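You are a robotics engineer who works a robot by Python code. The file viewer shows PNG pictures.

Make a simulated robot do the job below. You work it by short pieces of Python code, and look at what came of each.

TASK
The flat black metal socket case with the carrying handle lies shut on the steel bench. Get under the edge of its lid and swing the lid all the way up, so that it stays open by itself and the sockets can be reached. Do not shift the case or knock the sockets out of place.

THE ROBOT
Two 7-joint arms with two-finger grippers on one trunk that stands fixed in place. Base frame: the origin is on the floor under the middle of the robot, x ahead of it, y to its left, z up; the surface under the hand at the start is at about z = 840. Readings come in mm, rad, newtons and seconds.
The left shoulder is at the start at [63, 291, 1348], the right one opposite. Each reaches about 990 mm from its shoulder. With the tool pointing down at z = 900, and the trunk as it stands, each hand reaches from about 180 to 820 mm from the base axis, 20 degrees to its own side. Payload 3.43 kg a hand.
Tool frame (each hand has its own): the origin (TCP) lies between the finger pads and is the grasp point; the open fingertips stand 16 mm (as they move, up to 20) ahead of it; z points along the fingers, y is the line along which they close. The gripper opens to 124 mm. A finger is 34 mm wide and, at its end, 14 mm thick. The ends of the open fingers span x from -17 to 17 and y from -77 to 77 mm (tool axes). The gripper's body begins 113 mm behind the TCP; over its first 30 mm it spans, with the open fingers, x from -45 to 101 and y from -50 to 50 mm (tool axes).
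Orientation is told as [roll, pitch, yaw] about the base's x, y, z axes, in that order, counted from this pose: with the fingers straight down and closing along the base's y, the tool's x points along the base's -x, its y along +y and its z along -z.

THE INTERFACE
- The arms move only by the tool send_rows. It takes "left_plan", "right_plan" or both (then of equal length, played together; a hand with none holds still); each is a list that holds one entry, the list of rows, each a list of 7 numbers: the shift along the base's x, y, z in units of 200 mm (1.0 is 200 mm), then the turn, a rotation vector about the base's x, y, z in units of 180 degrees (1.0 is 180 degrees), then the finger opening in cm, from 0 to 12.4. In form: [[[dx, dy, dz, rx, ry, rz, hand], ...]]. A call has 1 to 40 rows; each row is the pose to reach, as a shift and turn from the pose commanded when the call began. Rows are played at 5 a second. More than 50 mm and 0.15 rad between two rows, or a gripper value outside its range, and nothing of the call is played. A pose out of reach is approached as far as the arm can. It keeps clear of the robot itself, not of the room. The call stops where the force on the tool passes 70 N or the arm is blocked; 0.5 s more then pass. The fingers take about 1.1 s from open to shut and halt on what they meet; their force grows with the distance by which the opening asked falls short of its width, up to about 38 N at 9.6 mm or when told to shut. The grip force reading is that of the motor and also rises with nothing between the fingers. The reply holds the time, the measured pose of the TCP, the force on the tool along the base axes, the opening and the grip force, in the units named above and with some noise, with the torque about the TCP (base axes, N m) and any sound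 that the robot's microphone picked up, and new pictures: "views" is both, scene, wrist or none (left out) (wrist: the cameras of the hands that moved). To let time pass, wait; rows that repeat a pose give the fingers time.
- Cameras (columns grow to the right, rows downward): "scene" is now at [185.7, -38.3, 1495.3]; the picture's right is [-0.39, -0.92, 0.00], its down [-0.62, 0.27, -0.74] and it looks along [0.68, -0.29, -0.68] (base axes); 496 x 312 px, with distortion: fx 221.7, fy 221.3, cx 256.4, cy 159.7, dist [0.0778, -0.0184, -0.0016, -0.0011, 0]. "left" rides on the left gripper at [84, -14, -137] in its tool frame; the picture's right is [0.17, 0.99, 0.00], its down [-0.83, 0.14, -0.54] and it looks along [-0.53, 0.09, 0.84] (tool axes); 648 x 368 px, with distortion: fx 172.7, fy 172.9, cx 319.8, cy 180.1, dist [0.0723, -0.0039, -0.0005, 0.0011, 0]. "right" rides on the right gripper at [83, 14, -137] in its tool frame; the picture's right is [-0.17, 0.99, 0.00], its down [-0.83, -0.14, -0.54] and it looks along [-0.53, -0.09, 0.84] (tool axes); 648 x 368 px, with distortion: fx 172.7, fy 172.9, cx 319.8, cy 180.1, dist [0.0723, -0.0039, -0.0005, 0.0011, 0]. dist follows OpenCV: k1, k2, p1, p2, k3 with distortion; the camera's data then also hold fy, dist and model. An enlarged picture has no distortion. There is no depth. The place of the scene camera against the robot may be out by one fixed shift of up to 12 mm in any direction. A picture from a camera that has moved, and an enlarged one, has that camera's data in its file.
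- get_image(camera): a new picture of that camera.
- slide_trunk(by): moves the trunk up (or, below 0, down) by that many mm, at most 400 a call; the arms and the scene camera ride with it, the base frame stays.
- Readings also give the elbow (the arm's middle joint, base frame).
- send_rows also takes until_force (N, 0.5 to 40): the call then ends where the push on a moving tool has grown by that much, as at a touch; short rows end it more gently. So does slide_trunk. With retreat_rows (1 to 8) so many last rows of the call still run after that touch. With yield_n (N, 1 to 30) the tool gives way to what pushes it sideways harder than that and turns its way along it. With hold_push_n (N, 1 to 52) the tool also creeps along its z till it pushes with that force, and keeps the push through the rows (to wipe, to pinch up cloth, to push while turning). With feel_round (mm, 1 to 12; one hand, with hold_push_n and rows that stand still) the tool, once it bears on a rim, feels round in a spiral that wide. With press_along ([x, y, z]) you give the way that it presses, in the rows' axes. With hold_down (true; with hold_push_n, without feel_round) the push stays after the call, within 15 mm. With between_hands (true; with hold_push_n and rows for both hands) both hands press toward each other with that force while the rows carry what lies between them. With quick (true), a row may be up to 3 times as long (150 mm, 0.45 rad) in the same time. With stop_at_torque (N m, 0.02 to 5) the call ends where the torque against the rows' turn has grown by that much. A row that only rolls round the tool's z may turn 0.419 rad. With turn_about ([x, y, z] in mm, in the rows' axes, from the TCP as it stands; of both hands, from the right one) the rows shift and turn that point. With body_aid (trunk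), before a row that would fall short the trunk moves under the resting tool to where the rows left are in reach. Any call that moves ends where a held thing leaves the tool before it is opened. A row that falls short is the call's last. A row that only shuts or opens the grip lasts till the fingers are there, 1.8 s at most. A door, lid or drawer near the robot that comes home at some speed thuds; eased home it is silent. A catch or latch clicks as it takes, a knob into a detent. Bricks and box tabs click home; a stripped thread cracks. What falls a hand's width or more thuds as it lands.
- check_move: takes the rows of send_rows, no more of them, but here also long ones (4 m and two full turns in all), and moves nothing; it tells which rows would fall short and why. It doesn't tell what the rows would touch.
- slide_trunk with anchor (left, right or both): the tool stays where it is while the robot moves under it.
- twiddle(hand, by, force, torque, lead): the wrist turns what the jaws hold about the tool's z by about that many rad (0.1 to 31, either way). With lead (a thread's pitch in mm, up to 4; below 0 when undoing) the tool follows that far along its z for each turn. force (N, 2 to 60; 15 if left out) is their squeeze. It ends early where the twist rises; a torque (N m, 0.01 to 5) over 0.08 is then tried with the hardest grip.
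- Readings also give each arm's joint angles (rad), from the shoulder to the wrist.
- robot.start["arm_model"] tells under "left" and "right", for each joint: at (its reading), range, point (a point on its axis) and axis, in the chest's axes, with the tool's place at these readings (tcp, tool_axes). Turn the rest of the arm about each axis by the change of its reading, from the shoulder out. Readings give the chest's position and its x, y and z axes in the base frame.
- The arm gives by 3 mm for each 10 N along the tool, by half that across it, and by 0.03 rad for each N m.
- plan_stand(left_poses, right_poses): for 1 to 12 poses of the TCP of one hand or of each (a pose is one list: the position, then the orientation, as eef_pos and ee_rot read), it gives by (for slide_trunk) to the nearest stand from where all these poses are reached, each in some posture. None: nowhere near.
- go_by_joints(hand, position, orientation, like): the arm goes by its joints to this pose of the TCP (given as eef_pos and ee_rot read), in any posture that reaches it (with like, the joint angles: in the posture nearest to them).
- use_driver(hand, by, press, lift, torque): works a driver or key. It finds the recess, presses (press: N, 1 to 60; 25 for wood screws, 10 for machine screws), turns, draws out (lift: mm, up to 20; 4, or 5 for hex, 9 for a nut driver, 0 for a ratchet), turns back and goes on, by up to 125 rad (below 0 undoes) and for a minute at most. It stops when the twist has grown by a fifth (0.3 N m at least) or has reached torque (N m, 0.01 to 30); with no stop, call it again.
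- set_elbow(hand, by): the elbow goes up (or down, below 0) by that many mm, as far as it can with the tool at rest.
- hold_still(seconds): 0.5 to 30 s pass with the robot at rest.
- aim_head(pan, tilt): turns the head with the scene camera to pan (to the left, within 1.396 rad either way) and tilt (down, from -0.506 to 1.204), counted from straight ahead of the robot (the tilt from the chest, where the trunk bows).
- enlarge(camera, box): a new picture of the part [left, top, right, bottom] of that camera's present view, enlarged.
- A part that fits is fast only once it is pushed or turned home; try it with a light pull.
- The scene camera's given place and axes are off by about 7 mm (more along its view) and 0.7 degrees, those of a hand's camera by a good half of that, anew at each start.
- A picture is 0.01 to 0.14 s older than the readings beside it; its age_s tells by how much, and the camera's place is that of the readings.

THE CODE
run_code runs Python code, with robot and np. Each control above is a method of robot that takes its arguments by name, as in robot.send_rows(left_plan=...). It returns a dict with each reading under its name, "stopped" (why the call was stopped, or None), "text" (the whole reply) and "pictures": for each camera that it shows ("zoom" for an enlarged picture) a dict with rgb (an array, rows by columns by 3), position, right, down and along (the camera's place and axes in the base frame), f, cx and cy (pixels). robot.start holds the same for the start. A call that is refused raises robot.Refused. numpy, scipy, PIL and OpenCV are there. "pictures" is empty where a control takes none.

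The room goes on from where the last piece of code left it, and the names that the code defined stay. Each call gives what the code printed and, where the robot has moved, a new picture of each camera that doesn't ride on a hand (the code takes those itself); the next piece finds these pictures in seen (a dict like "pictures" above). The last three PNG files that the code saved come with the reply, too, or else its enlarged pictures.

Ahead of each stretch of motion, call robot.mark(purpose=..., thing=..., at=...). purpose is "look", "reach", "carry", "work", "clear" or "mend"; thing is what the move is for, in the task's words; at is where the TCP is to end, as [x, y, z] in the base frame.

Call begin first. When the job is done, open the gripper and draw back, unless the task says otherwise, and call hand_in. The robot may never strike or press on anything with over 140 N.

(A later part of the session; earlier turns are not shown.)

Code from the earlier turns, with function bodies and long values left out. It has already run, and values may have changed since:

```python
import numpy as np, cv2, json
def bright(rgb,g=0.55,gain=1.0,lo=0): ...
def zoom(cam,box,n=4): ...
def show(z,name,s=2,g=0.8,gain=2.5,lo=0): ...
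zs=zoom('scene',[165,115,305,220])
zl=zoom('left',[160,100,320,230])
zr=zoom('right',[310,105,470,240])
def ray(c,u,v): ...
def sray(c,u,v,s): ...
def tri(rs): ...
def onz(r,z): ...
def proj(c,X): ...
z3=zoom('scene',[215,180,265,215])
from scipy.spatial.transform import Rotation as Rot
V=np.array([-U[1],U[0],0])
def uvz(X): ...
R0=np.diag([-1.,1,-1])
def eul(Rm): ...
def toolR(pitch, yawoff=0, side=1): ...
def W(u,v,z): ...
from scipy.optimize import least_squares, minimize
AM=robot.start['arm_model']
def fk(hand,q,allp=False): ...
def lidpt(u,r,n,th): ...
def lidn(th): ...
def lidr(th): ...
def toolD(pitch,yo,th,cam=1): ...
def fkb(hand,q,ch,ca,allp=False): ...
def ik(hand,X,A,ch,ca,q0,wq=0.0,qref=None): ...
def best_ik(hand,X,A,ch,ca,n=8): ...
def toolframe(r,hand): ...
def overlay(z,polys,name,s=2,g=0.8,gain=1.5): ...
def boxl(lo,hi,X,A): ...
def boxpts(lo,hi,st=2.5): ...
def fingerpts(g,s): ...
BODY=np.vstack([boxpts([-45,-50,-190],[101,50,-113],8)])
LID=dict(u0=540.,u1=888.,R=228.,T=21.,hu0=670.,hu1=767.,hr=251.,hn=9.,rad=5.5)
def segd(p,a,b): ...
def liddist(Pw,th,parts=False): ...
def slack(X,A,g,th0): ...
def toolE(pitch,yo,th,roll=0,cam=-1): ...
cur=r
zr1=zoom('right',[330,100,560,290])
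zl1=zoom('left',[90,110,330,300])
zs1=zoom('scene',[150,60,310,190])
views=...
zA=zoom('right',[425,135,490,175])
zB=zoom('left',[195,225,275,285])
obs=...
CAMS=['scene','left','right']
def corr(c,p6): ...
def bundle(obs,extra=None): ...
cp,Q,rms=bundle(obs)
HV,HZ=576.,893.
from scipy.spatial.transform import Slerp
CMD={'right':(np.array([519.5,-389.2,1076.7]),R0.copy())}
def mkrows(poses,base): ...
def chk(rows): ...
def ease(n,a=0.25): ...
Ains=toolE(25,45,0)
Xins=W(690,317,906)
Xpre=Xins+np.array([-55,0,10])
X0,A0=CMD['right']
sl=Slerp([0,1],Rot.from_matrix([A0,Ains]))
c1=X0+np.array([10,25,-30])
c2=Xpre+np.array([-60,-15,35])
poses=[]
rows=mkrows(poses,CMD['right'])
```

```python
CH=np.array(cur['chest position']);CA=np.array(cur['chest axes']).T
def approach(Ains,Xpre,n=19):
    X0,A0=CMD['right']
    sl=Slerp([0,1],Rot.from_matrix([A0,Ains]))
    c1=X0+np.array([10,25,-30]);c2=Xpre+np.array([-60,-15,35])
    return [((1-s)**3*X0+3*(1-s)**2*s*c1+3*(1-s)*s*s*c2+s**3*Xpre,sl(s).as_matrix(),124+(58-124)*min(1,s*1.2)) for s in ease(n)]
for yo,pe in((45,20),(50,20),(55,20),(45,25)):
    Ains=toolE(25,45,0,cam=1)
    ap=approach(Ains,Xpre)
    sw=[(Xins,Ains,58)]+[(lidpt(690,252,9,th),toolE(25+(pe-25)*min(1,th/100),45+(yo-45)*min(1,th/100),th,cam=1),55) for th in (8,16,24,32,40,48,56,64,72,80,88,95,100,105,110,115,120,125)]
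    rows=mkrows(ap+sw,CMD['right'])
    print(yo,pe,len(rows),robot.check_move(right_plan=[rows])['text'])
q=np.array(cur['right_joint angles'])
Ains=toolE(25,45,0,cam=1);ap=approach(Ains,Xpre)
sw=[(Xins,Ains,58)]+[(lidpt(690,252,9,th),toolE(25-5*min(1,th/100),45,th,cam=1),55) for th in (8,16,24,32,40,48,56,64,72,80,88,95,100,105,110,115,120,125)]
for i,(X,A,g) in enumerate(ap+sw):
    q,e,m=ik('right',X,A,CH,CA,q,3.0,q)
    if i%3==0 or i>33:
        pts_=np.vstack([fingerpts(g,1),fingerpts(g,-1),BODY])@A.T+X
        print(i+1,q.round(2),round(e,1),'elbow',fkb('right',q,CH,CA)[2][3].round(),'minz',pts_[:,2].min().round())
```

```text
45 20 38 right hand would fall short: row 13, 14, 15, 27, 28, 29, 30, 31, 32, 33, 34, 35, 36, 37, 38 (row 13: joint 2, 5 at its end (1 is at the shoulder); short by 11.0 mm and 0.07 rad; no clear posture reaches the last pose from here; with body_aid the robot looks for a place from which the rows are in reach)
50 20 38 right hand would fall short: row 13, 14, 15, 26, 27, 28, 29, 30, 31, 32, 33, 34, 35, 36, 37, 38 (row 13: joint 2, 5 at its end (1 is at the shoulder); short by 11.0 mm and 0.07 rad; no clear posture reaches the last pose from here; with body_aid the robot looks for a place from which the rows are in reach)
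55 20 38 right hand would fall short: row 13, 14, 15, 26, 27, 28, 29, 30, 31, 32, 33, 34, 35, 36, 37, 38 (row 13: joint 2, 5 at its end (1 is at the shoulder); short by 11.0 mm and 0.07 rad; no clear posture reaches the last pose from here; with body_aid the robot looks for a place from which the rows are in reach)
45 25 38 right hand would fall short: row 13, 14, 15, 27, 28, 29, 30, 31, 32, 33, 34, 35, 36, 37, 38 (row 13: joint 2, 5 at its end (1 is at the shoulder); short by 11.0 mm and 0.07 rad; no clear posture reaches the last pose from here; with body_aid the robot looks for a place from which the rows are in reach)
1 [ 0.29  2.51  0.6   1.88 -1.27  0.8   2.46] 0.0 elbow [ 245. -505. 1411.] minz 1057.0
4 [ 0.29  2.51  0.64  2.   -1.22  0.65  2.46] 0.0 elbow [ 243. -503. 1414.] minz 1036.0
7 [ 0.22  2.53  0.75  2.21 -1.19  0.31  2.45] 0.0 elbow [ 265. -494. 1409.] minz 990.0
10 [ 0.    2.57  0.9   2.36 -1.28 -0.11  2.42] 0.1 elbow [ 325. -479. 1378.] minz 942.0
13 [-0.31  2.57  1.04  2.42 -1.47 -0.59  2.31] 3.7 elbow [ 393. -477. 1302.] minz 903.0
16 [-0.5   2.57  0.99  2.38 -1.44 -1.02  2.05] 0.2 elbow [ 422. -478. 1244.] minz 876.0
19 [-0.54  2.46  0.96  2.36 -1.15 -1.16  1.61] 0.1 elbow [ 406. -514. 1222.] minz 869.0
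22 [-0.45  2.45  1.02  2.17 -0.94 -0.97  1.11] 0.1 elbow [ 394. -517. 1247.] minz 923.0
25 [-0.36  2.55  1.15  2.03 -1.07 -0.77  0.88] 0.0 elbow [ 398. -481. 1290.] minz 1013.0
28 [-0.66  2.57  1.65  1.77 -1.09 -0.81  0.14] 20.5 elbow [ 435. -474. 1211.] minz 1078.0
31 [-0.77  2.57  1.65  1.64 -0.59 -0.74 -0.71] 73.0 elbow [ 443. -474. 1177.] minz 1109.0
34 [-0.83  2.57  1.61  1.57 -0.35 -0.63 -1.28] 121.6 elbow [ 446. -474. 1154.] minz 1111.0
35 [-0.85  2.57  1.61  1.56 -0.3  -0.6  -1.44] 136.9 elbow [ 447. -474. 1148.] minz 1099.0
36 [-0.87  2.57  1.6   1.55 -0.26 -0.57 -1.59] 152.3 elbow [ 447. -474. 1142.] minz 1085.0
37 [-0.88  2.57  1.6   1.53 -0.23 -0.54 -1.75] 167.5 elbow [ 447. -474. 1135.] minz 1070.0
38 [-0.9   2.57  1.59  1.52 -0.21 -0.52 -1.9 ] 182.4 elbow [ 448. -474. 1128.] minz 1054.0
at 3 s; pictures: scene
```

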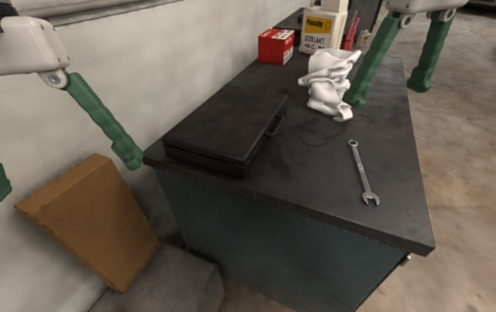

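```python
qc=np.array(cur['right_joint angles'])
def ik_el(hand,X,A,q0,ez):
    rg=np.array(AM[hand]['range'])
    def f(q):
        x,a,pp=fkb(hand,q,CH,CA)
        return np.r_[(x-X),200*Rot.from_matrix(a@A.T).as_rotvec(),0.3*(pp[3][2]-ez)]
    r=least_squares(f,np.clip(q0,rg[:,0]+1e-3,rg[:,1]-1e-3),bounds=(rg[:,0],rg[:,1]));return r.x,np.linalg.norm(r.fun)
def jpath(q0,q1,g=124,verbose=False):
    out=[];Lp=0;Lr=0;pr=None
    for s in np.linspace(0,1,21):
        X,A,pp=fkb('right',q0+(q1-q0)*s,CH,CA)
        pts_=np.vstack([fingerpts(g,1)[::7],fingerpts(g,-1)[::7],BODY[::3]])@A.T+X
        out.append((X,pts_[:,2].min(),liddist(pts_,0),pp[3],pp[5]))
        if pr: Lp+=np.linalg.norm(X-pr[0]);Lr+=Rot.from_matrix(A@pr[1].T).magnitude()
        pr=(X,A)
        if verbose and round(s*20)%2==0: print(round(s,2),X.round(),'minz',round(out[-1][1]),'lid',round(out[-1][2]),'elbow',pp[3].round(),'wrist',pp[5].round(),'z',A[:,2].round(2))
    a,b=out[0][0],out[-1][0]
    dev=max(segd(o[0][None],a,b)[0] for o in out)
    return dict(dev=round(dev),minz=round(min(o[1] for o in out)),lid=round(min(o[2] for o in out)),L=round(Lp),rot=round(Lr,2))
for cam in (1,-1):
  for Xw,pt in((np.array([600,-310,990.]),35),(np.array([600,-340,1030.]),40),(np.array([640,-280,950.]),25)):
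    for ez in (1050,1150,1250):
        A=toolE(pt,45,0,cam=cam)
        q,e=ik_el('right',Xw,A,np.array([1.8,0.9,-1.4,2.3,0,-1.2,-0.5 if cam==1 else 2.2]),ez)
        print(cam,Xw,ez,q.round(2),round(e,1),jpath(qc,q))
```

```text
1 [ 600. -310.  990.] 1050 [ 1.9   0.94 -1.47  2.51  1.47 -1.96 -1.52] 3.1 {'dev': 232, 'minz': 917, 'lid': 114, 'L': 591, 'rot': 3.62}
1 [ 600. -310.  990.] 1150 [ 2.19  0.91 -1.83  2.51  1.47 -1.97 -1.32] 21.0 {'dev': 223, 'minz': 918, 'lid': 102, 'L': 548, 'rot': 3.39}
1 [ 600. -310.  990.] 1250 [ 2.78  0.91 -1.89  2.51 -1.39 -0.65  1.59] 2.1 {'dev': 240, 'minz': 854, 'lid': 109, 'L': 680, 'rot': 2.25}
1 [ 600. -340. 1030.] 1050 [ 1.85  0.99 -1.3   2.51  1.47 -2.01 -1.63] 25.5 {'dev': 254, 'minz': 946, 'lid': 137, 'L': 637, 'rot': 3.8}
1 [ 600. -340. 1030.] 1150 [ 2.12  0.99 -1.63  2.51  1.47 -2.01 -1.46] 34.7 {'dev': 246, 'minz': 948, 'lid': 135, 'L': 581, 'rot': 3.59}
1 [ 600. -340. 1030.] 1250 [ 2.87  1.03 -1.79  2.44 -1.39 -0.39  1.39] 0.0 {'dev': 222, 'minz': 902, 'lid': 150, 'L': 622, 'rot': 2.2}
1 [ 640. -280.  950.] 1050 [ 1.98  0.87 -1.86  2.43  1.47 -1.54 -1.27] 2.5 {'dev': 189, 'minz': 873, 'lid': 44, 'L': 492, 'rot': 3.08}
1 [ 640. -280.  950.] 1150 [ 2.35  0.85 -1.7   2.43 -1.47 -1.09  1.56] 5.0 {'dev': 292, 'minz': 791, 'lid': 66, 'L': 793, 'rot': 2.2}
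1 [ 640. -280.  950.] 1250 [ 2.7   0.68 -2.16  2.43 -1.3  -1.08  1.77] 0.0 {'dev': 286, 'minz': 781, 'lid': 48, 'L': 814, 'rot': 2.39}
-1 [ 600. -310.  990.] 1050 [ 1.9   0.94 -1.47  2.51  1.47 -1.96  1.62] 3.1 {'dev': 232, 'minz': 917, 'lid': 120, 'L': 591, 'rot': 3.49}
-1 [ 600. -310.  990.] 1150 [ 2.19  0.91 -1.83  2.51  1.47 -1.97  1.83] 21.0 {'dev': 223, 'minz': 919, 'lid': 109, 'L': 548, 'rot': 3.31}
-1 [ 600. -310.  990.] 1250 [ 2.43  0.83 -2.15  2.51  1.47 -1.95  2.04] 40.2 {'dev': 212, 'minz': 918, 'lid': 94, 'L': 541, 'rot': 3.11}
-1 [ 600. -340. 1030.] 1050 [ 1.85  0.99 -1.3   2.51  1.47 -2.01  1.51] 25.5 {'dev': 254, 'minz': 947, 'lid': 135, 'L': 637, 'rot': 3.62}
-1 [ 600. -340. 1030.] 1150 [ 2.12  0.99 -1.63  2.51  1.47 -2.01  1.68] 34.7 {'dev': 246, 'minz': 949, 'lid': 133, 'L': 581, 'rot': 3.46}
-1 [ 600. -340. 1030.] 1250 [ 2.35  0.94 -1.94  2.51  1.47 -2.01  1.84] 51.5 {'dev': 235, 'minz': 950, 'lid': 131, 'L': 541, 'rot': 3.29}
-1 [ 640. -280.  950.] 1050 [ 1.98  0.87 -1.86  2.43  1.47 -1.54  1.87] 2.5 {'dev': 189, 'minz': 873, 'lid': 48, 'L': 492, 'rot': 2.97}
-1 [ 640. -280.  950.] 1150 [ 2.37  0.78 -2.38  2.45  1.47 -1.52  2.23] 10.7 {'dev': 185, 'minz': 872, 'lid': 28, 'L': 525, 'rot': 2.72}
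-1 [ 640. -280.  950.] 1250 [ 2.51  0.69 -2.57  2.45  1.47 -1.56  2.39] 25.1 {'dev': 187, 'minz': 875, 'lid': 17, 'L': 562, 'rot': 2.66}
at 3 s; pictures: none, as the robot has not moved
```

```python
CMD['left']=toolframe(cur,'left')
def longrot(A0,A1,s,long=True):
    # swing of the tool axis, plus a roll about it
    z0,z1=A0[:,2],A1[:,2];ax=np.cross(z0,z1);ang=np.arctan2(np.linalg.norm(ax),z0@z1);ax/=np.linalg.norm(ax)
    B=Rot.from_rotvec(ax*ang).as_matrix()@A0;ro=np.arctan2(A1[:,0]@B[:,1],A1[:,0]@B[:,0])
    if long: ro-=np.sign(ro)*2*np.pi
    s1,s2=s if isinstance(s,tuple) else (s,s)
    return Rot.from_rotvec(ax*ang*s1).as_matrix()@A0@Rot.from_rotvec([0,0,ro*s2]).as_matrix(),ro
XL0,AL0=CMD['left']
for cam,lg in((1,True),(1,False),(-1,False)):
  for yo0,p0,yo1,p1 in((65,25,72,22),(60,30,65,25)):
    Ai=toolE(p0,yo0,0,cam=cam);Xi=W(685,312,906);hd=Ai[:,2]*[1,1,0];hd/=np.linalg.norm(hd);Xp=Xi-55*hd+[0,0,10]
    c1=XL0+np.array([10,-80,0]);c2=Xp-70*hd+[0,0,60]
    ap=[((1-s)**3*XL0+3*(1-s)**2*s*c1+3*(1-s)*s*s*c2+s**3*Xp,longrot(AL0,Ai,s,lg)[0],58) for s in np.linspace(0,1,17)[1:]]
    sw=[(Xi,Ai,58)]+[(lidpt(685,245,9,th),toolE(p0+(p1-p0)*min(1,th/100),yo0+(yo1-yo0)*min(1,th/100),th,cam=cam),55) for th in (8,16,24,32,40,48,56,64,72,80,88,95,100,105,110,115,120,125)]
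    rows=mkrows(ap+sw,CMD['left'])
    try: t=robot.check_move(left_plan=[rows])['text']
    except Exception as e: t=str(e)
    print(cam,lg,round(np.degrees(longrot(AL0,Ai,1,lg)[1])),yo0,p0,len(rows),t)
```

```text
1 True 294 65 25 35 left hand would fall short: row 10, 11, 12, 13, 14, 15, 16, 17, 18, 19, 20, 21, 22, 23 (row 10: the arm would meet the robot's body; short by 28.0 mm and 5.603 rad; another posture of the arm reaches the last pose; with body_aid the robot looks for a place from which the rows are in reach)
1 True 288 60 30 35 left hand would fall short: row 10, 11, 12, 13, 14, 15, 16, 17, 18, 19, 20, 21, 22, 23, 24, 25, 35 (row 10: the arm would meet the robot's body; short by 29.0 mm and 5.829 rad; another posture of the arm reaches the last pose; with body_aid the robot looks for a place from which the rows are in reach)
1 False -66 65 25 35 left hand would fall short: row 2, 3, 4, 5, 6, 7, 8, 9, 10, 11, 12, 13, 14, 15, 16, 17, 18, 19, 20, 21, 22, 23, 24, 25, 26, 27, 28, 29, 30, 31, 32, 33, 34, 35 (row 2: joint 5, 7 at its end (1 is at the shoulder); short by 7.0 mm and 0.035 rad; another posture of the arm reaches the last pose; with body_aid the robot looks for a place from which the rows are in reach)
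1 False -72 60 30 35 left hand would fall short: row 2, 3, 4, 5, 6, 7, 8, 9, 10, 11, 12, 13, 14, 15, 16, 17, 18, 19, 20, 21, 22, 23, 24, 25, 26, 27, 28, 29, 30, 31, 32, 33, 34, 35 (row 2: joint 5, 7 at its end (1 is at the shoulder); short by 7.0 mm and 0.035 rad; another posture of the arm reaches the last pose; with body_aid the robot looks for a place from which the rows are in reach)
-1 False 114 65 25 35 left hand would fall short: row 11, 12, 13, 14, 15, 16, 17, 18, 19, 20, 21, 22 (row 11: the arm would meet the robot's body; short by 14.0 mm and 0.07 rad; another posture of the arm reaches the last pose; with body_aid the robot looks for a place from which the rows are in reach)
-1 False 108 60 30 35 left hand would fall short: row 9, 10, 11, 12, 13, 14, 15, 16, 17, 18, 19, 20, 21, 22, 23, 24 (row 9: the arm would meet the robot's body; short by 9.0 mm and 0.035 rad; another posture of the arm reaches the last pose; with body_aid the robot looks for a place from which the rows are in reach)
at 3 s; pictures: scene
```

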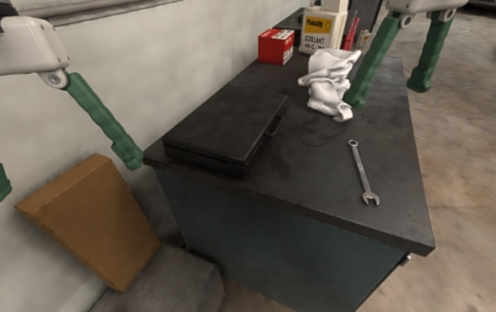

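```python
XR0,AR0=CMD['right']
for cam,lg in((1,True),(-1,False)):
  for yo0,p0,yo1,p1 in((65,25,72,22),(75,30,72,25),(75,22,72,22)):
    Ai=toolE(p0,yo0,0,cam=cam);Xi=W(685,312,906);hd=Ai[:,2]*[1,1,0];hd/=np.linalg.norm(hd);Xp=Xi-55*hd+[0,0,10]
    c1=XL0+np.array([10,-80,0]);c2=Xp-70*hd+[0,0,60]
    ap=[((1-s)**3*XL0+3*(1-s)**2*s*c1+3*(1-s)*s*s*c2+s**3*Xp,longrot(AL0,Ai,s,lg)[0],58) for s in np.linspace(0,1,17)[1:]]
    sw=[(Xi,Ai,58)]+[(lidpt(685,245,9,th),toolE(p0+(p1-p0)*min(1,th/100),yo0+(yo1-yo0)*min(1,th/100),th,cam=cam),55) for th in (8,16,24,32,40,48,56,64,72,80,88,95,100,105,110,115,120,125)]
    rows=mkrows(ap+sw,CMD['left'])
    rr=mkrows([(XR0+np.array([0,-170,0])*min(1,(i+1)/6),AR0,124) for i in range(len(rows))],CMD['right'])
    try: t=robot.check_move(left_plan=[rows],right_plan=[rr])['text']
    except Exception as e: t=str(e)
    print(cam,lg,yo0,p0,len(rows),t)
```

```text
1 True 65 25 35 left hand would fall short: row 10, 11, 12, 13, 14, 15, 16, 17, 18, 19, 20, 21, 22, 23 (row 10: the arm would meet the robot's body; short by 28.0 mm and 5.603 rad; another posture of the arm reaches the last pose; with body_aid the robot looks for a place from which the rows are in reach)
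1 True 75 30 35 left hand would fall short: row 10, 14, 17 (row 10: the arm would meet the robot's body; short by 25.0 mm and 5.236 rad; another posture of the arm reaches the last pose; with body_aid the robot looks for a place from which the rows are in reach)
1 True 75 22 35 left hand would fall short: row 10, 13, 16 (row 10: the arm would meet the robot's body; short by 25.0 mm and 5.219 rad; another posture of the arm reaches the last pose; with body_aid the robot looks for a place from which the rows are in reach)
-1 False 65 25 35 left hand would fall short: row 11, 12, 13, 14, 15, 16, 17, 18, 19, 20, 21, 22 (row 11: the arm would meet the robot's body; short by 14.0 mm and 0.07 rad; another posture of the arm reaches the last pose; with body_aid the robot looks for a place from which the rows are in reach)
-1 False 75 30 35 left hand would fall short: row 14, 17 (row 14: the arm would meet the robot's body; short by 22.0 mm and 0.157 rad; another posture of the arm reaches the last pose; with body_aid the robot looks for a place from which the rows are in reach)
-1 False 75 22 35 left hand would fall short: row 13, 16 (row 13: the arm would meet the robot's body; short by 25.0 mm and 0.175 rad; another posture of the arm reaches the last pose; with body_aid the robot looks for a place from which the rows are in reach)
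at 3 s; pictures: scene
```

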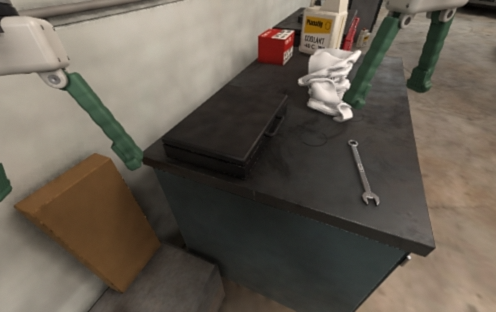

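```python
def mkrows(poses,base):
    X0,A0=base;out=[];prev=np.zeros(3)
    for X,A,g in poses:
        rv=Rot.from_matrix(A@A0.T).as_rotvec();n=np.linalg.norm(rv)
        if n>1e-6:
            alt=rv*(n-2*np.pi)/n
            if np.linalg.norm(alt-prev)<np.linalg.norm(rv-prev): rv=alt
        prev=rv;out.append([float(x) for x in (*((X-X0)/200),*(rv/np.pi),g/10)])
    return out
from scipy.spatial import cKDTree
RH=np.vstack([fingerpts(124,1)[::3],fingerpts(124,-1)[::3],BODY,boxpts([-55,-55,-320],[55,55,-190],8)])@AR0.T+XR0
tRH=cKDTree(RH)
LEFTPTS=lambda g:np.vstack([fingerpts(g,1)[::3],fingerpts(g,-1)[::3],BODY,boxpts([-55,-55,-320],[55,55,-190],8)])
for yo0,p0,yo1,p1 in((75,30,72,25),(80,30,72,25),(80,24,72,22),(80,36,72,25),(85,33,72,25)):
    cam=1
    Ai=toolE(p0,yo0,0,cam=cam);Xi=W(688,314,906);hd=Ai[:,2]*[1,1,0];hd/=np.linalg.norm(hd);Xp=Xi-55*hd+[0,0,10]
    c1=XL0+np.array([50,-80,0]);c2=Xp-70*hd+[0,0,60]
    ap=[((1-s)**3*XL0+3*(1-s)**2*s*c1+3*(1-s)*s*s*c2+s**3*Xp,longrot(AL0,Ai,s,True)[0],58) for s in np.linspace(0,1,19)[1:]]
    ths=(4,8,16,24,32,40,48,56,64,72,80,88,95,100,105,110,115,120,125)
    sw=[((Xi+Xp)/2,Ai,58),(Xi,Ai,58)]+[(lidpt(688,262-20*min(1,max(0,(th-10)/25)),11,th),toolE(p0+(p1-p0)*min(1,th/100),yo0+(yo1-yo0)*min(1,th/100),th,cam=cam),55) for th in ths]
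    rows=mkrows(ap+sw,CMD['left'])
    try: t=robot.check_move(left_plan=[rows])['text']
    except Exception as e: t=str(e)
    print(yo0,p0,len(rows),t)
    print('  body-lid',[round(liddist(BODY@A.T+X,th)) for (X,A,g),th in zip(sw[1:],(0,)+ths)])
    print('  to right hand',min(round(tRH.query(LEFTPTS(g)@A.T+X)[0].min()) for X,A,g in ap+sw))
```

```text
75 30 39 left hand would fall short: row 20 (row 20: the arm would meet the robot's body; short by 17.0 mm and 0.0 rad; another posture of the arm reaches the last pose; with body_aid the robot looks for a place from which the rows are in reach)
  body-lid [15, 19, 23, 26, 25, 23, 23, 25, 26, 25, 23, 21, 17, 13, 10, 6, 2, -2, -4, -2]
  to right hand 24
80 30 39 left hand would fall short: row 19 (row 19: the arm would meet the robot's body; short by 19.0 mm and 0.0 rad; another posture of the arm reaches the last pose; with body_aid the robot looks for a place from which the rows are in reach)
  body-lid [7, 8, 13, 17, 18, 17, 19, 21, 23, 23, 22, 20, 17, 13, 10, 6, 2, -2, -4, -2]
  to right hand 35
80 24 39 every row is in reach
  body-lid [2, 6, 10, 13, 12, 10, 12, 14, 16, 16, 15, 13, 10, 6, 3, 0, -4, -9, -7, -5]
  to right hand 41
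80 36 39 left hand would fall short: row 19 (row 19: the arm would meet the robot's body; short by 7.0 mm and 0.0 rad; another posture of the arm reaches the last pose; with body_aid the robot looks for a place from which the rows are in reach)
  body-lid [20, 18, 19, 23, 24, 23, 24, 27, 28, 27, 26, 23, 18, 13, 10, 6, 2, -2, -4, -2]
  to right hand 32
85 33 39 left hand would fall short: row 20 (row 20: the arm would meet the robot's body; short by 25.0 mm and 0.0 rad; another posture of the arm reaches the last pose; with body_aid the robot looks for a place from which the rows are in reach)
  body-lid [14, 10, 9, 12, 14, 15, 18, 21, 23, 24, 23, 21, 17, 13, 10, 6, 2, -2, -4, -2]
  to right hand 44
at 3 s; pictures: scene
```

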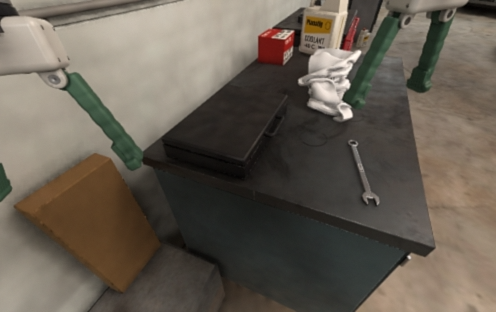

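```python
res=[]
for cam in (1,-1):
  for yo in (-10,5,20):
    for pt in (25,38):
      A=toolE(pt,yo,0,cam=cam);hd=A[:,2]*[1,1,0];hd/=np.linalg.norm(hd)
      Xw=W(700,318,906)-70*hd+[0,0,50]
      for ez in (1050,1150,1230):
        sols=[]
        for w in ((0.8,-.6,0),(-.8,.6,0),(-.8,-.6,0),(.8,.6,0)):
          for q7 in (-1.5,1.5):
            q,e=ik_el('right',Xw,A,np.array([2.1,1.1,-1.5,2.2,w[0],w[1],q7]),ez)
            if e<1 and q[1]<1.57 and not any(np.abs(q-s).max()<.1 for s in sols): sols.append(q)
        for q in sols: print(cam,yo,pt,ez,q.round(2),jpath(qc,q))
```

```text
1 -10 25 1050 [ 1.54  1.25 -0.76  1.82 -0.73  0.33 -0.34] {'dev': 161, 'minz': 878, 'lid': 69, 'L': 451, 'rot': 2.7}
1 -10 25 1150 [ 2.58  1.31 -2.11  1.85 -0.25  0.4  -0.15] {'dev': 210, 'minz': 869, 'lid': 69, 'L': 583, 'rot': 2.79}
1 -10 38 1050 [ 1.7   1.12 -0.7   1.77 -1.15  0.2  -0.34] {'dev': 185, 'minz': 881, 'lid': 82, 'L': 516, 'rot': 2.65}
1 -10 38 1150 [ 2.45  1.24 -1.75  1.82 -0.7   0.35 -0.17] {'dev': 209, 'minz': 875, 'lid': 82, 'L': 587, 'rot': 2.74}
1 -10 38 1230 [ 2.97  1.12 -2.51  1.84 -0.32  0.41 -0.03] {'dev': 213, 'minz': 865, 'lid': 67, 'L': 621, 'rot': 2.91}
1 5 25 1050 [ 1.37  1.31 -0.65  2.09 -0.61 -0.06 -0.11] {'dev': 152, 'minz': 876, 'lid': 71, 'L': 417, 'rot': 2.47}
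1 5 25 1150 [ 2.68  1.36 -2.21  2.1  -0.23 -0.02 -0.  ] {'dev': 219, 'minz': 866, 'lid': 71, 'L': 605, 'rot': 2.56}
1 5 38 1050 [ 1.63  1.18 -0.67  2.03 -1.06 -0.09  0.01] {'dev': 179, 'minz': 879, 'lid': 85, 'L': 497, 'rot': 2.41}
1 5 38 1150 [ 2.48  1.29 -1.77  2.05 -0.68 -0.    0.11] {'dev': 213, 'minz': 874, 'lid': 85, 'L': 596, 'rot': 2.5}
1 20 25 1050 [ 1.47  1.29 -0.78  2.29 -0.62 -0.5   0.13] {'dev': 174, 'minz': 869, 'lid': 67, 'L': 464, 'rot': 2.24}
1 20 25 1150 [ 2.6   1.33 -2.12  2.29 -0.28 -0.48  0.19] {'dev': 225, 'minz': 860, 'lid': 67, 'L': 617, 'rot': 2.34}
1 20 38 1050 [ 1.7   1.13 -0.74  2.21 -1.17 -0.41  0.4 ] {'dev': 195, 'minz': 870, 'lid': 81, 'L': 540, 'rot': 2.19}
1 20 38 1150 [ 2.43  1.24 -1.67  2.23 -0.81 -0.36  0.46] {'dev': 220, 'minz': 868, 'lid': 81, 'L': 616, 'rot': 2.28}
1 20 38 1230 [ 2.97  1.13 -2.38  2.23 -0.54 -0.33  0.51] {'dev': 225, 'minz': 863, 'lid': 68, 'L': 651, 'rot': 2.46}
-1 -10 25 1050 [ 1.54  1.25 -0.76  1.82 -0.73  0.33  2.8 ] {'dev': 161, 'minz': 877, 'lid': 69, 'L': 451, 'rot': 1.42}
-1 -10 25 1150 [ 2.58  1.31 -2.11  1.85 -0.25  0.4   2.99] {'dev': 210, 'minz': 863, 'lid': 69, 'L': 583, 'rot': 1.62}
-1 -10 38 1050 [ 1.7   1.12 -0.7   1.77 -1.15  0.2   2.8 ] {'dev': 185, 'minz': 879, 'lid': 83, 'L': 516, 'rot': 1.34}
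-1 -10 38 1150 [ 2.45  1.24 -1.75  1.82 -0.7   0.35  2.97] {'dev': 209, 'minz': 868, 'lid': 83, 'L': 587, 'rot': 1.5}
-1 20 25 1150 [ 2.6   1.33 -2.12  2.29 -0.28 -0.48 -2.96] {'dev': 225, 'minz': 868, 'lid': 66, 'L': 617, 'rot': 5.2}
-1 20 38 1050 [ 1.7   1.13 -0.74  2.21 -1.17 -0.41 -2.74] {'dev': 195, 'minz': 871, 'lid': 80, 'L': 540, 'rot': 5.16}
-1 20 38 1150 [ 2.43  1.24 -1.67  2.23 -0.81 -0.36 -2.68] {'dev': 220, 'minz': 873, 'lid': 80, 'L': 616, 'rot': 5.19}
-1 20 38 1230 [ 2.97  1.13 -2.38  2.23 -0.54 -0.33 -2.63] {'dev': 225, 'minz': 852, 'lid': 66, 'L': 651, 'rot': 5.27}
at 3 s; pictures: none, as the robot has not moved
```

```python
def sm(x,a,b): t=np.clip((x-a)/(b-a),0,1);return t*t*(3-2*t)
def swingpose(th,u0=700):
    yo=12+(48-12)*sm(th,5,95);pt=27+(22-27)*sm(th,60,110)
    u=u0+(686-u0)*sm(th,10,80)
    rr=262-16*sm(th,10,35)+6*sm(th,55,90)
    return lidpt(u,rr,12,th),toolE(pt,yo,th,cam=1),58
Aw=toolE(32,10,0,cam=1);hd=Aw[:,2]*[1,1,0];hd/=np.linalg.norm(hd)
Xw=W(700,316,906)-85*hd+[0,0,70]
def dls(q,X,A,hand='right'):
    rg=np.array(AM[hand]['range']);q0=q.copy()
    def f(q):
        x,a,_=fkb(hand,q,CH,CA);return np.r_[x-X,200*Rot.from_matrix(a@A.T).as_rotvec(),2*(q-q0)]
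    r=least_squares(f,np.clip(q,rg[:,0]+1e-4,rg[:,1]-1e-4),bounds=(rg[:,0],rg[:,1]));return r.x,np.linalg.norm(r.fun[:6])
for ez in (1060,1100):
    qw,e=ik_el('right',Xw,Aw,np.array([1.37,1.31,-0.65,2.09,-0.61,-0.06,-0.11]),ez)
    print(ez,Xw.round(),qw.round(2),round(e,1));print(jpath(qc,qw,verbose=(ez==1100)))
    q=qw.copy();Xs,As,_=swingpose(0)
    for s in np.linspace(0,1,8): q,e=dls(q,Xw+(Xs-Xw)*s,Slerp([0,1],Rot.from_matrix([Aw,As]))(s).as_matrix())
    for th in range(0,126,5):
        X,A,g=swingpose(th);q,e=dls(q,X,A)
        if th%15==0: 
            pp=fkb('right',q,CH,CA)[2];print('  ',th,q.round(2),round(e,1),'elbow',pp[3].round(),uvz(pp[3]).round(),'wrist',pp[5].round())
for th in range(0,125,10):
    X,A,g=swingpose(th);print(th,[None if x is None else float(x) for x in slack(X,A,g,th)])
```

```text
1060 [ 644. -329.  976.] [ 1.51  1.29 -0.6   2.17 -0.9  -0.16  0.1 ] 0.0
{'dev': 159, 'minz': 895, 'lid': 94, 'L': 432, 'rot': 2.35}
   0 [ 1.4   1.06 -0.7   2.01 -0.67 -0.35 -0.15] 0.0 elbow [ 265. -617.  987.] [ 627. -240.  987.] wrist [ 529. -399. 1016.]
   15 [ 1.58  1.02 -0.69  2.02 -0.87 -0.37 -0.04] 0.0 elbow [ 298. -609. 1011.] [ 644. -211. 1011.] wrist [ 536. -385. 1083.]
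   30 [ 1.8   0.88 -0.74  1.98 -1.07 -0.52  0.06] 0.0 elbow [ 357. -573. 1035.] [ 660. -144. 1035.] wrist [ 552. -337. 1138.]
   45 [ 2.01  0.7  -0.84  1.88 -1.26 -0.7   0.13] 0.0 elbow [ 414. -521. 1077.] [ 662.  -66. 1077.] wrist [ 569. -275. 1187.]
   60 [ 2.18  0.5  -0.97  1.69 -1.39 -0.84  0.09] 0.0 elbow [ 458. -452. 1127.] [ 644.   13. 1127.] wrist [ 596. -202. 1224.]
   75 [ 2.31  0.31 -1.1   1.42 -1.36 -0.92 -0.14] 0.0 elbow [ 479. -382. 1171.] [ 608.   77. 1171.] wrist [ 633. -130. 1244.]
   90 [ 2.41  0.15 -1.29  1.14 -1.15 -0.9  -0.53] 0.0 elbow [ 484. -318. 1203.] [ 565.  125. 1203.] wrist [ 676.  -68. 1244.]
   105 [ 2.46 -0.02 -1.51  0.84 -0.91 -0.74 -0.95] 0.0 elbow [ 479. -250. 1216.] [ 513.  169. 1216.] wrist [ 720.  -21. 1226.]
   120 [ 2.39 -0.33 -1.47  0.22 -0.63 -0.58 -1.68] 0.2 elbow [ 455. -135. 1186.] [ 414.  232. 1186.] wrist [ 762.   20. 1197.]
1100 [ 644. -329.  976.] [ 1.87  1.37 -1.07  2.18 -0.75 -0.14  0.13] 0.0
0.0 [ 518. -389. 1079.] minz 1059 lid 228 elbow [ 246. -507. 1409.] wrist [ 518. -389. 1324.] z [-0. -0. -1.]
0.1 [ 518. -452. 1085.] minz 1064 lid 258 elbow [ 195. -545. 1398.] wrist [ 486. -457. 1328.] z [ 0.13  0.02 -0.99]
0.2 [ 513. -503. 1079.] minz 1055 lid 287 elbow [ 150. -579. 1374.] wrist [ 454. -514. 1316.] z [ 0.24  0.05 -0.97]
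0.3 [ 511. -538. 1062.] minz 1034 lid 307 elbow [ 115. -609. 1340.] wrist [ 426. -558. 1292.] z [ 0.34  0.08 -0.94]
0.4 [ 514. -556. 1038.] minz 1004 lid 314 elbow [  91. -634. 1298.] wrist [ 408. -586. 1257.] z [ 0.43  0.12 -0.89]
0.5 [ 526. -555. 1011.] minz 971 lid 305 elbow [  82. -653. 1252.] wrist [ 401. -598. 1218.] z [ 0.51  0.18 -0.84]
0.6 [ 547. -536.  987.] minz 939 lid 283 elbow [  86. -667. 1207.] wrist [ 405. -594. 1179.] z [ 0.58  0.23 -0.78]
0.7 [ 573. -501.  970.] minz 914 lid 230 elbow [ 103. -674. 1165.] wrist [ 419. -574. 1146.] z [ 0.63  0.3  -0.72]
0.8 [ 600. -452.  963.] minz 898 lid 174 elbow [ 131. -676. 1132.] wrist [ 437. -540. 1123.] z [ 0.67  0.36 -0.65]
0.9 [ 626. -393.  965.] minz 894 lid 133 elbow [ 169. -672. 1110.] wrist [ 457. -496. 1109.] z [ 0.69  0.42 -0.59]
1.0 [ 644. -329.  976.] minz 901 lid 94 elbow [ 211. -662. 1100.] wrist [ 473. -446. 1106.] z [ 0.7   0.48 -0.53]
{'dev': 179, 'minz': 894, 'lid': 94, 'L': 487, 'rot': 2.35}
   0 [ 1.71  1.17 -1.15  2.02 -0.47 -0.31 -0.07] 0.0 elbow [ 270. -633. 1046.] [ 642. -248. 1046.] wrist [ 529. -399. 1016.]
   15 [ 1.87  1.13 -1.11  2.03 -0.67 -0.33  0.03] 0.0 elbow [ 292. -626. 1069.] [ 652. -228. 1069.] wrist [ 536. -385. 1083.]
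   30 [ 2.04  0.98 -1.11  1.99 -0.87 -0.46  0.13] 0.0 elbow [ 345. -594. 1092.] [ 666. -167. 1092.] wrist [ 552. -337. 1138.]
   45 [ 2.2   0.79 -1.15  1.9  -1.09 -0.61  0.21] 0.0 elbow [ 400. -543. 1130.] [ 668.  -92. 1130.] wrist [ 569. -275. 1187.]
   60 [ 2.35  0.56 -1.24  1.71 -1.25 -0.72  0.18] 0.0 elbow [ 445. -470. 1177.] [ 647.   -9. 1177.] wrist [ 596. -202. 1224.]
   75 [ 2.46  0.34 -1.35  1.45 -1.27 -0.78 -0.02] 0.0 elbow [ 468. -391. 1215.] [ 607.   63. 1215.] wrist [ 633. -130. 1244.]
   90 [ 2.52  0.15 -1.5   1.15 -1.12 -0.75 -0.38] 0.0 elbow [ 475. -316. 1237.] [ 558.  120. 1237.] wrist [ 676.  -68. 1244.]
   105 [ 2.54 -0.05 -1.69  0.83 -0.92 -0.61 -0.79] 0.0 elbow [ 472. -241. 1237.] [ 502.  170. 1237.] wrist [ 720.  -21. 1226.]
   120 [ 2.4  -0.35 -1.5   0.19 -0.64 -0.55 -1.66] 0.3 elbow [ 452. -129. 1186.] [ 408.  234. 1186.] wrist [ 762.   20. 1197.]
0 [-5.0, 2.5, -9.4, 107.0]
10 [5.5, 14.0, -5.1, 106.0]
20 [15.5, 25.0, -5.2, 100.0]
30 [25.5, 35.5, -8.0, 90.0]
40 [36.5, 45.5, -6.1, 88.0]
50 [47.5, 55.5, -5.3, 86.0]
60 [58.0, 65.0, -5.4, 76.0]
70 [68.5, 75.5, -5.3, 66.0]
80 [79.5, 86.0, -5.3, 56.0]
90 [90.0, 96.0, -5.3, 42.0]
100 [100.5, 106.0, -5.4, 32.0]
110 [111.0, 116.0, -5.1, 33.0]
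120 [121.0, 126.0, -4.9, 35.0]
at 3 s; pictures: none, as the robot has not moved
```

```python
qw,e=ik_el('right',Xw,Aw,np.array([1.37,1.31,-0.65,2.09,-0.61,-0.06,-0.11]),1080)
print(qw.round(2),jpath(qc,qw))
robot.mark(purpose='reach',thing="edge of the socket case's lid",at=[float(x) for x in Xw])
r=robot.go_by_joints(hand='right',position=[float(x) for x in Xw],orientation=[float(x) for x in eul(Aw)],like=[float(x) for x in qw])
print(r['text']);cur=r
CH=np.array(cur['chest position']);CA=np.array(cur['chest axes']).T
R=robot.get_image(camera='right')['pictures']['right'];show(R,'b.png',2,gain=1.8)
print(Xw,eul(Aw))
```

```text
[ 1.66  1.34 -0.8   2.17 -0.82 -0.15  0.12] {'dev': 167, 'minz': 895, 'lid': 94, 'L': 454, 'rot': 2.35}
time: 8.1
left_eef_pos: [543.1, 102.2, 1046.8]
left_ee_rot: [-0.002, 0.244, 0.001]
left_wrist_force: [-0.5, 0.9, 0.2]
left_ft_torque: [0.0, 0.0, 0.01]
left_finger_gap: 124.1
left_finger_force: 0.1
left_joint angles: [2.957, 0.112, -2.035, 1.442, -1.461, 1.0, 2.714]
left_elbow: [405.2, 306.1, 1368.1]
right_eef_pos: [645.0, -329.3, 976.3]
right_ee_rot: [-1.009, -0.001, 2.168]
right_wrist_force: [0.1, -0.7, -0.4]
right_ft_torque: [-0.03, 0.02, 0.03]
right_finger_gap: 124.1
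right_finger_force: 0.1
right_joint angles: [1.646, 1.33, -0.778, 2.176, -0.84, -0.148, 0.124]
right_elbow: [215.6, -659.7, 1076.4]
trunk travel left (down, up): [-269.0, 322.0]
chest position: [92.0, -0.0, 1132.2]
chest axes: [[0.7978, 0.0, -0.6029], [0.0, 1.0, 0.0], [0.6029, 0.0, 0.7978]]
head pan, tilt: [-0.401, 0.745]
[ 644.42306932 -328.9861731   976.        ] [-1.01229097  0.          2.16820203]
at 8 s; pictures: scene, b.png
```

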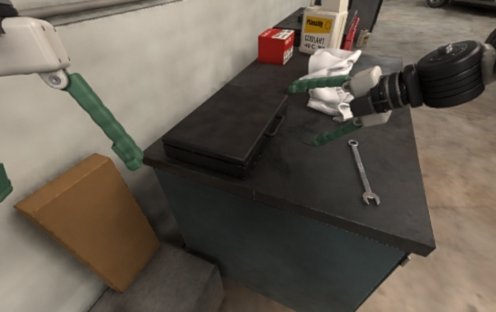

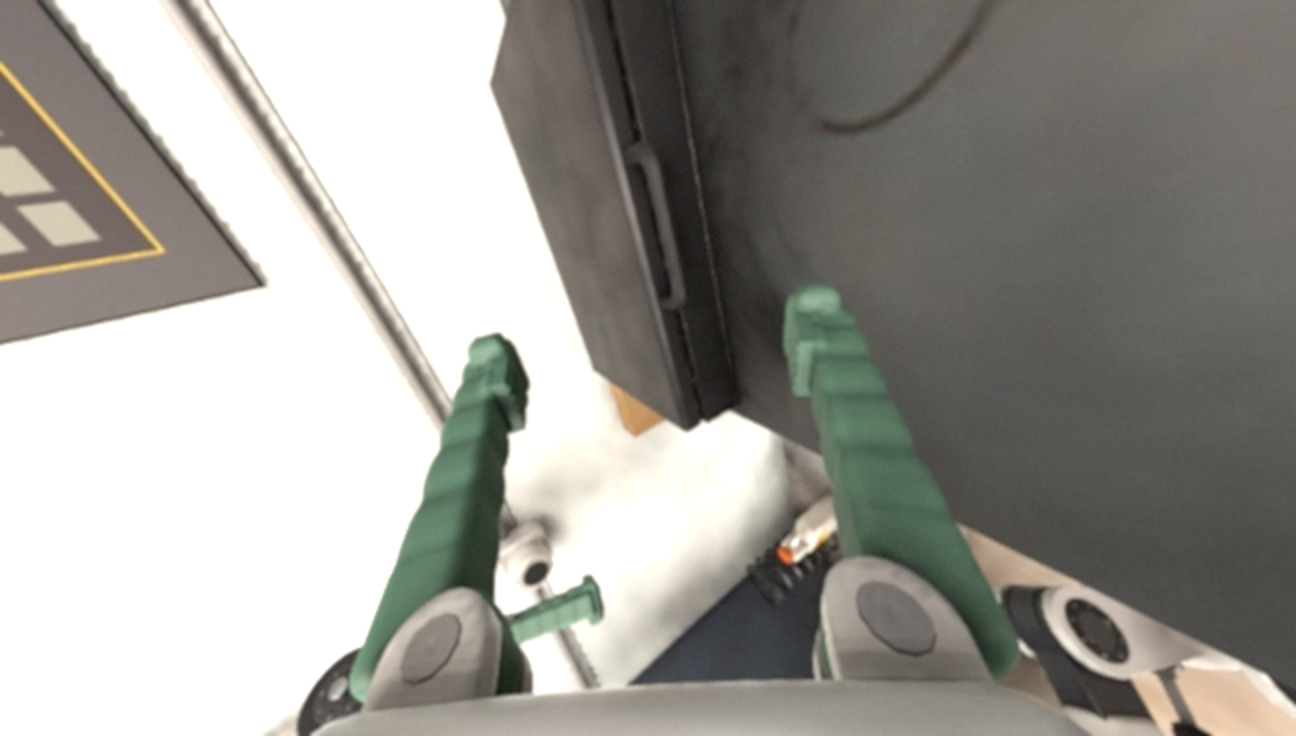

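```python
def lidlines(th):
    L=LID;f=lambda u,r,n:lidpt(u,r,n,th)
    lo=[f(L['u0'],0,0),f(L['u0'],L['R'],0),f(L['u1'],L['R'],0),f(L['u1'],0,0),f(L['u0'],0,0)]
    hi=[f(L['u0'],0,L['T']),f(L['u0'],L['R'],L['T']),f(L['u1'],L['R'],L['T']),f(L['u1'],0,L['T']),f(L['u0'],0,L['T'])]
    h=[f(L['hu0'],L['R'],L['hn']),f(L['hu0'],L['hr'],L['hn']),f(L['hu1'],L['hr'],L['hn']),f(L['hu1'],L['R'],L['hn'])]
    return [(lo,(0,255,0)),(hi,(255,0,0)),(h,(0,128,255))]
BASEL=[([W(545,576,845),W(545,339,845),W(900,339,845)],(255,255,0))]
zr2=zoom('right',[240,20,440,230]);overlay(corr(zr2,cp[2]),lidlines(0)+BASEL,'b.png',2,gain=3)
zr2b=zoom('right',[290,60,370,165]);show(zr2b,'c.png',2,gain=4)
zs2=zoom('scene',[235,60,385,180]);X,A=toolframe(cur,'right')
overlay(corr(zs2,cp[0]),lidlines(0)+BASEL+[(boxl([-17,62,4],[17,77,16],X,A),(255,0,0)),(boxl([-17,-77,4],[17,-62,16],X,A),(255,0,0))],'a.png',2.5,gain=2.5)
```

```text
at 8 s; pictures: b.png, c.png, a.png
```

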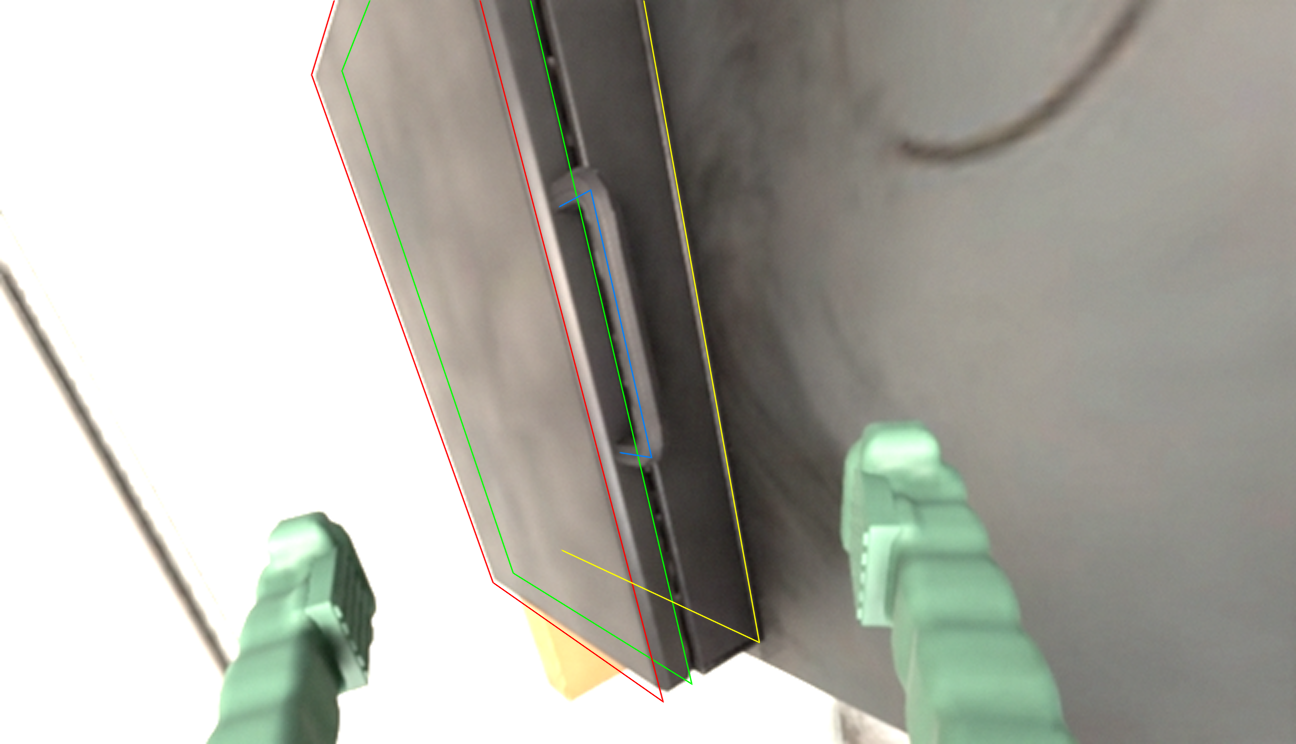

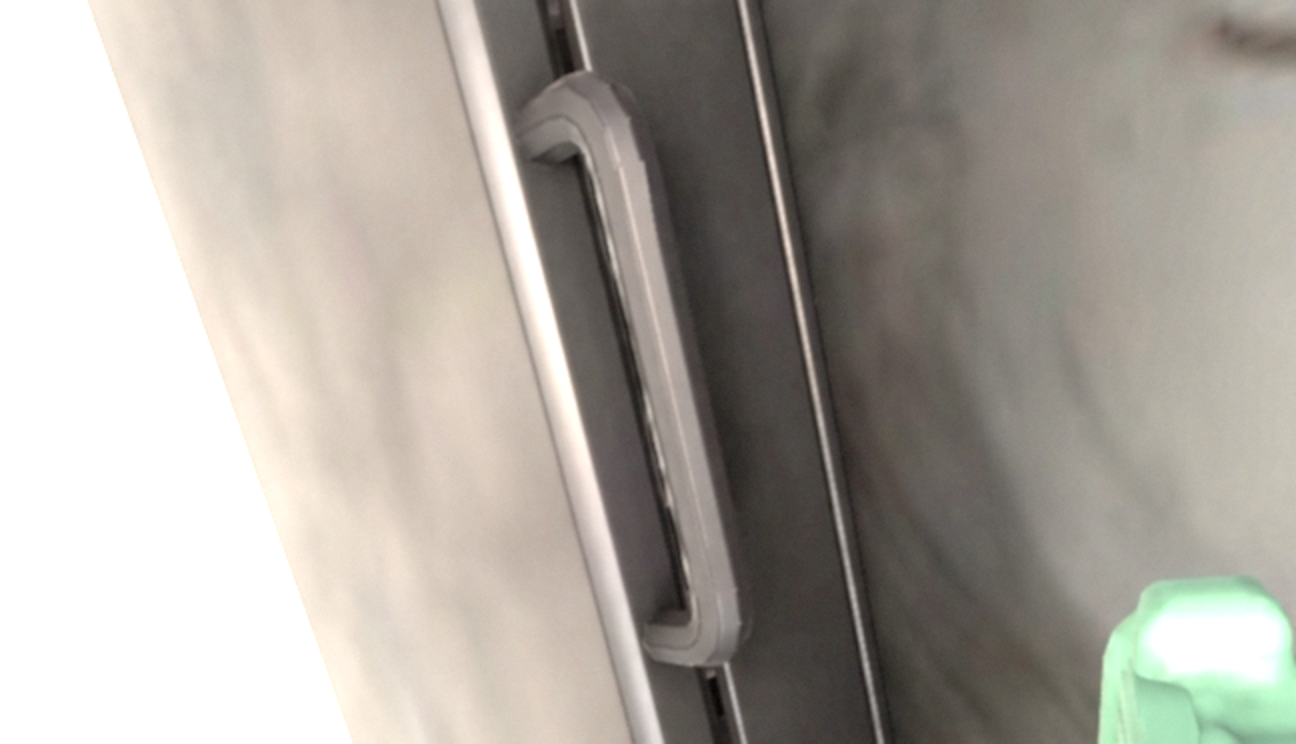

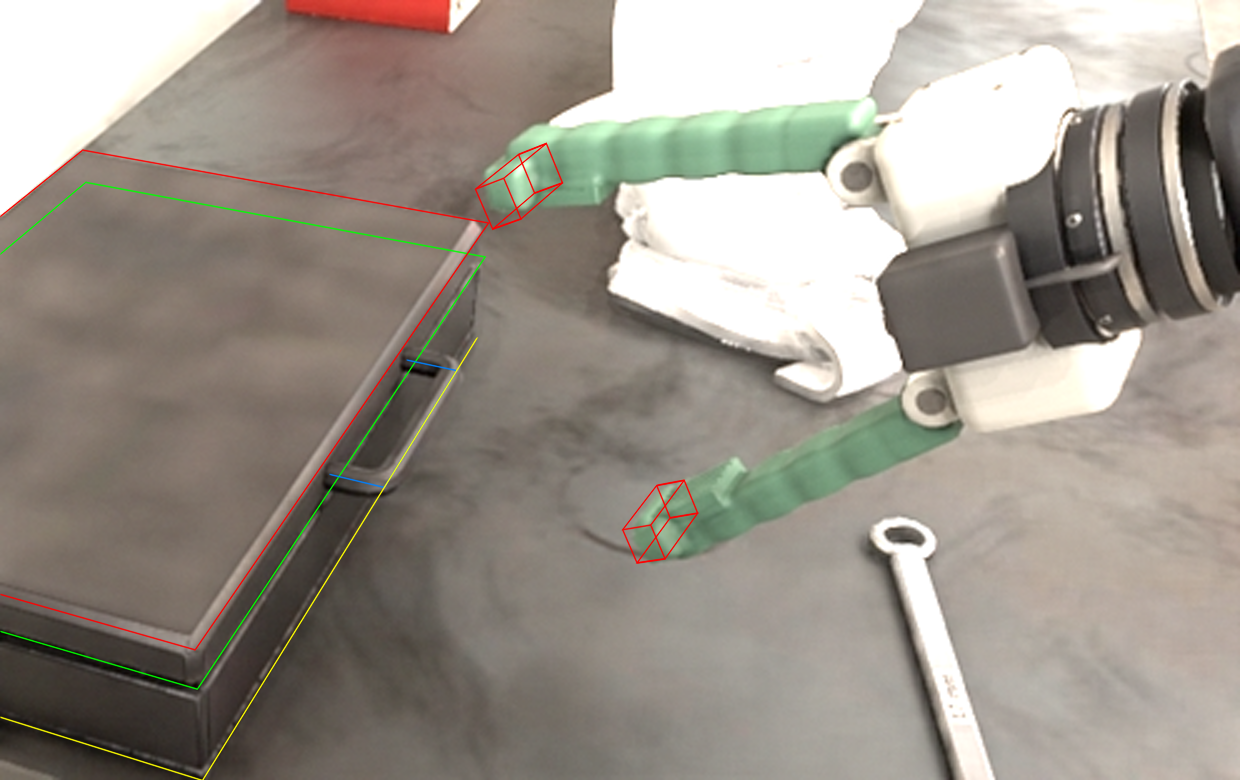

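```python
LID.update(R=235.5,hr=259.5,hn=8.,hu0=676.,hu1=776.)
from scipy.interpolate import PchipInterpolator as PC
TH=[0,8,18,35,55,75,90,105,125]
fyo=PC(TH,[10,10,12,20,33,43,47,48,46]);fpt=PC(TH,[28,30,33,32,29,26,24,22,19])
fu=PC(TH,[700,700,699,696,691,687,686,686,686]);fr=PC(TH,[249,250,238,240,246,250,251,251,251]);fn=PC(TH,[17,20,22,18,14,12,12,12,12])
def swingpose(th): return lidpt(float(fu(th)),float(fr(th)),float(fn(th)),th),toolE(float(fpt(th)),float(fyo(th)),th,cam=1),58
for th in (0,4,8,12,18,25,35,45,55,65,75,85,95,105,115):
    X,A,g=swingpose(th);a,b,_,bd=slack(X,A,g,th);s=np.sign(A[:,1]@lidn(th))
    tip=X+A@[0,-s*g/2,19];lo=fingerpts(g,-s)@A.T+X
    d=tip-W(0,HV,HZ);aa=max(0,a)
    base=lo[(lo@V>339)]
    print(th,'contact',a,b,'body',bd,'tip r,n',round(d@lidr(aa)),round(d@lidn(aa)),'max v low',(lo@V).max().round(),'min z over base',base[:,2].min().round() if len(base) else None)
CMD['right']=(Xw.copy(),Aw.copy())
Xi,Ai,_=swingpose(0);sl=Slerp([0,1],Rot.from_matrix([Aw,Ai]));hd=Ai[:,2]*[1,1,0];hd/=np.linalg.norm(hd)
c1=Xw+15*hd+[0,0,-30];c2=Xi-50*hd+[0,0,4]
ins=[((1-s)**3*Xw+3*(1-s)**2*s*c1+3*(1-s)*s*s*c2+s**3*Xi,sl(s).as_matrix(),max(58,124-22*(i+1))) for i,s in enumerate(ease(12,0.35))]
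for i,(X,A,g) in enumerate(ins):
    gl=max(58,124-22*max(0,i-2));p_=np.vstack([fingerpts(gl,1),fingerpts(gl,-1),BODY])@A.T+X
    print(i,uvz(X).round(),gl,'minz',p_[:,2].min().round(),'lid',round(liddist(p_,0),1))
rows=mkrows(ins+[swingpose(t) for t in range(5,121,5)],CMD['right']);print(chk(rows))
print(robot.check_move(right_plan=[rows])['text'])
```

```text
0 contact -2.5 4.0 body 100 tip r,n 246 -18 max v low 333.0 min z over base None
4 contact 1.5 9.0 body 101 tip r,n 245 -5 max v low 333.0 min z over base None
8 contact 6.0 13.5 body 101 tip r,n 244 -6 max v low 336.0 min z over base None
12 contact 10.5 18.0 body 96 tip r,n 238 -6 max v low 344.0 min z over base 922.0
18 contact 17.0 25.0 body 88 tip r,n 228 -7 max v low 359.0 min z over base 940.0
25 contact 23.0 32.5 body 86 tip r,n 224 -3 max v low 372.0 min z over base 965.0
35 contact 32.0 42.0 body 85 tip r,n 221 1 max v low 393.0 min z over base 997.0
45 contact 42.5 51.5 body 87 tip r,n 221 0 max v low 418.0 min z over base 1026.0
55 contact 53.0 61.0 body 83 tip r,n 222 0 max v low 447.0 min z over base 1053.0
65 contact 63.5 71.0 body 74 tip r,n 225 1 max v low 481.0 min z over base 1075.0
75 contact 74.0 81.0 body 64 tip r,n 228 1 max v low 517.0 min z over base 1093.0
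85 contact 84.5 91.5 body 51 tip r,n 232 2 max v low 557.0 min z over base 1104.0
95 contact 95.5 101.5 body 37 tip r,n 236 0 max v low 600.0 min z over base 1110.0
105 contact 106.0 111.5 body 31 tip r,n 242 0 max v low 647.0 min z over base 1109.0
115 contact 116.0 121.5 body 35 tip r,n 249 1 max v low 693.0 min z over base 1100.0
0 [685. 233. 975.] 124 minz 900.0 lid 93.5
1 [686. 235. 970.] 124 minz 896.0 lid 90.7
2 [686. 239. 964.] 124 minz 889.0 lid 85.9
3 [687. 246. 954.] 102 minz 889.0 lid 73.0
4 [689. 256. 943.] 80 minz 887.0 lid 57.4
5 [690. 267. 933.] 58 minz 887.0 lid 40.2
6 [692. 280. 925.] 58 minz 878.0 lid 28.6
7 [695. 294. 917.] 58 minz 871.0 lid 19.5
8 [697. 308. 913.] 58 minz 866.0 lid 15.7
9 [698. 318. 911.] 58 minz 864.0 lid 12.8
10 [700. 325. 910.] 58 minz 863.0 lid 10.4
11 [700. 327. 910.] 58 minz 863.0 lid 9.5
(36, np.float64(24.7), np.float64(0.144))
right hand would fall short: row 35 (row 35: the arm would meet the robot's body; short by 10.0 mm and 0.052 rad; another posture of the arm reaches the last pose; with body_aid the robot looks for a place from which the rows are in reach)
at 8 s; pictures: scene
```

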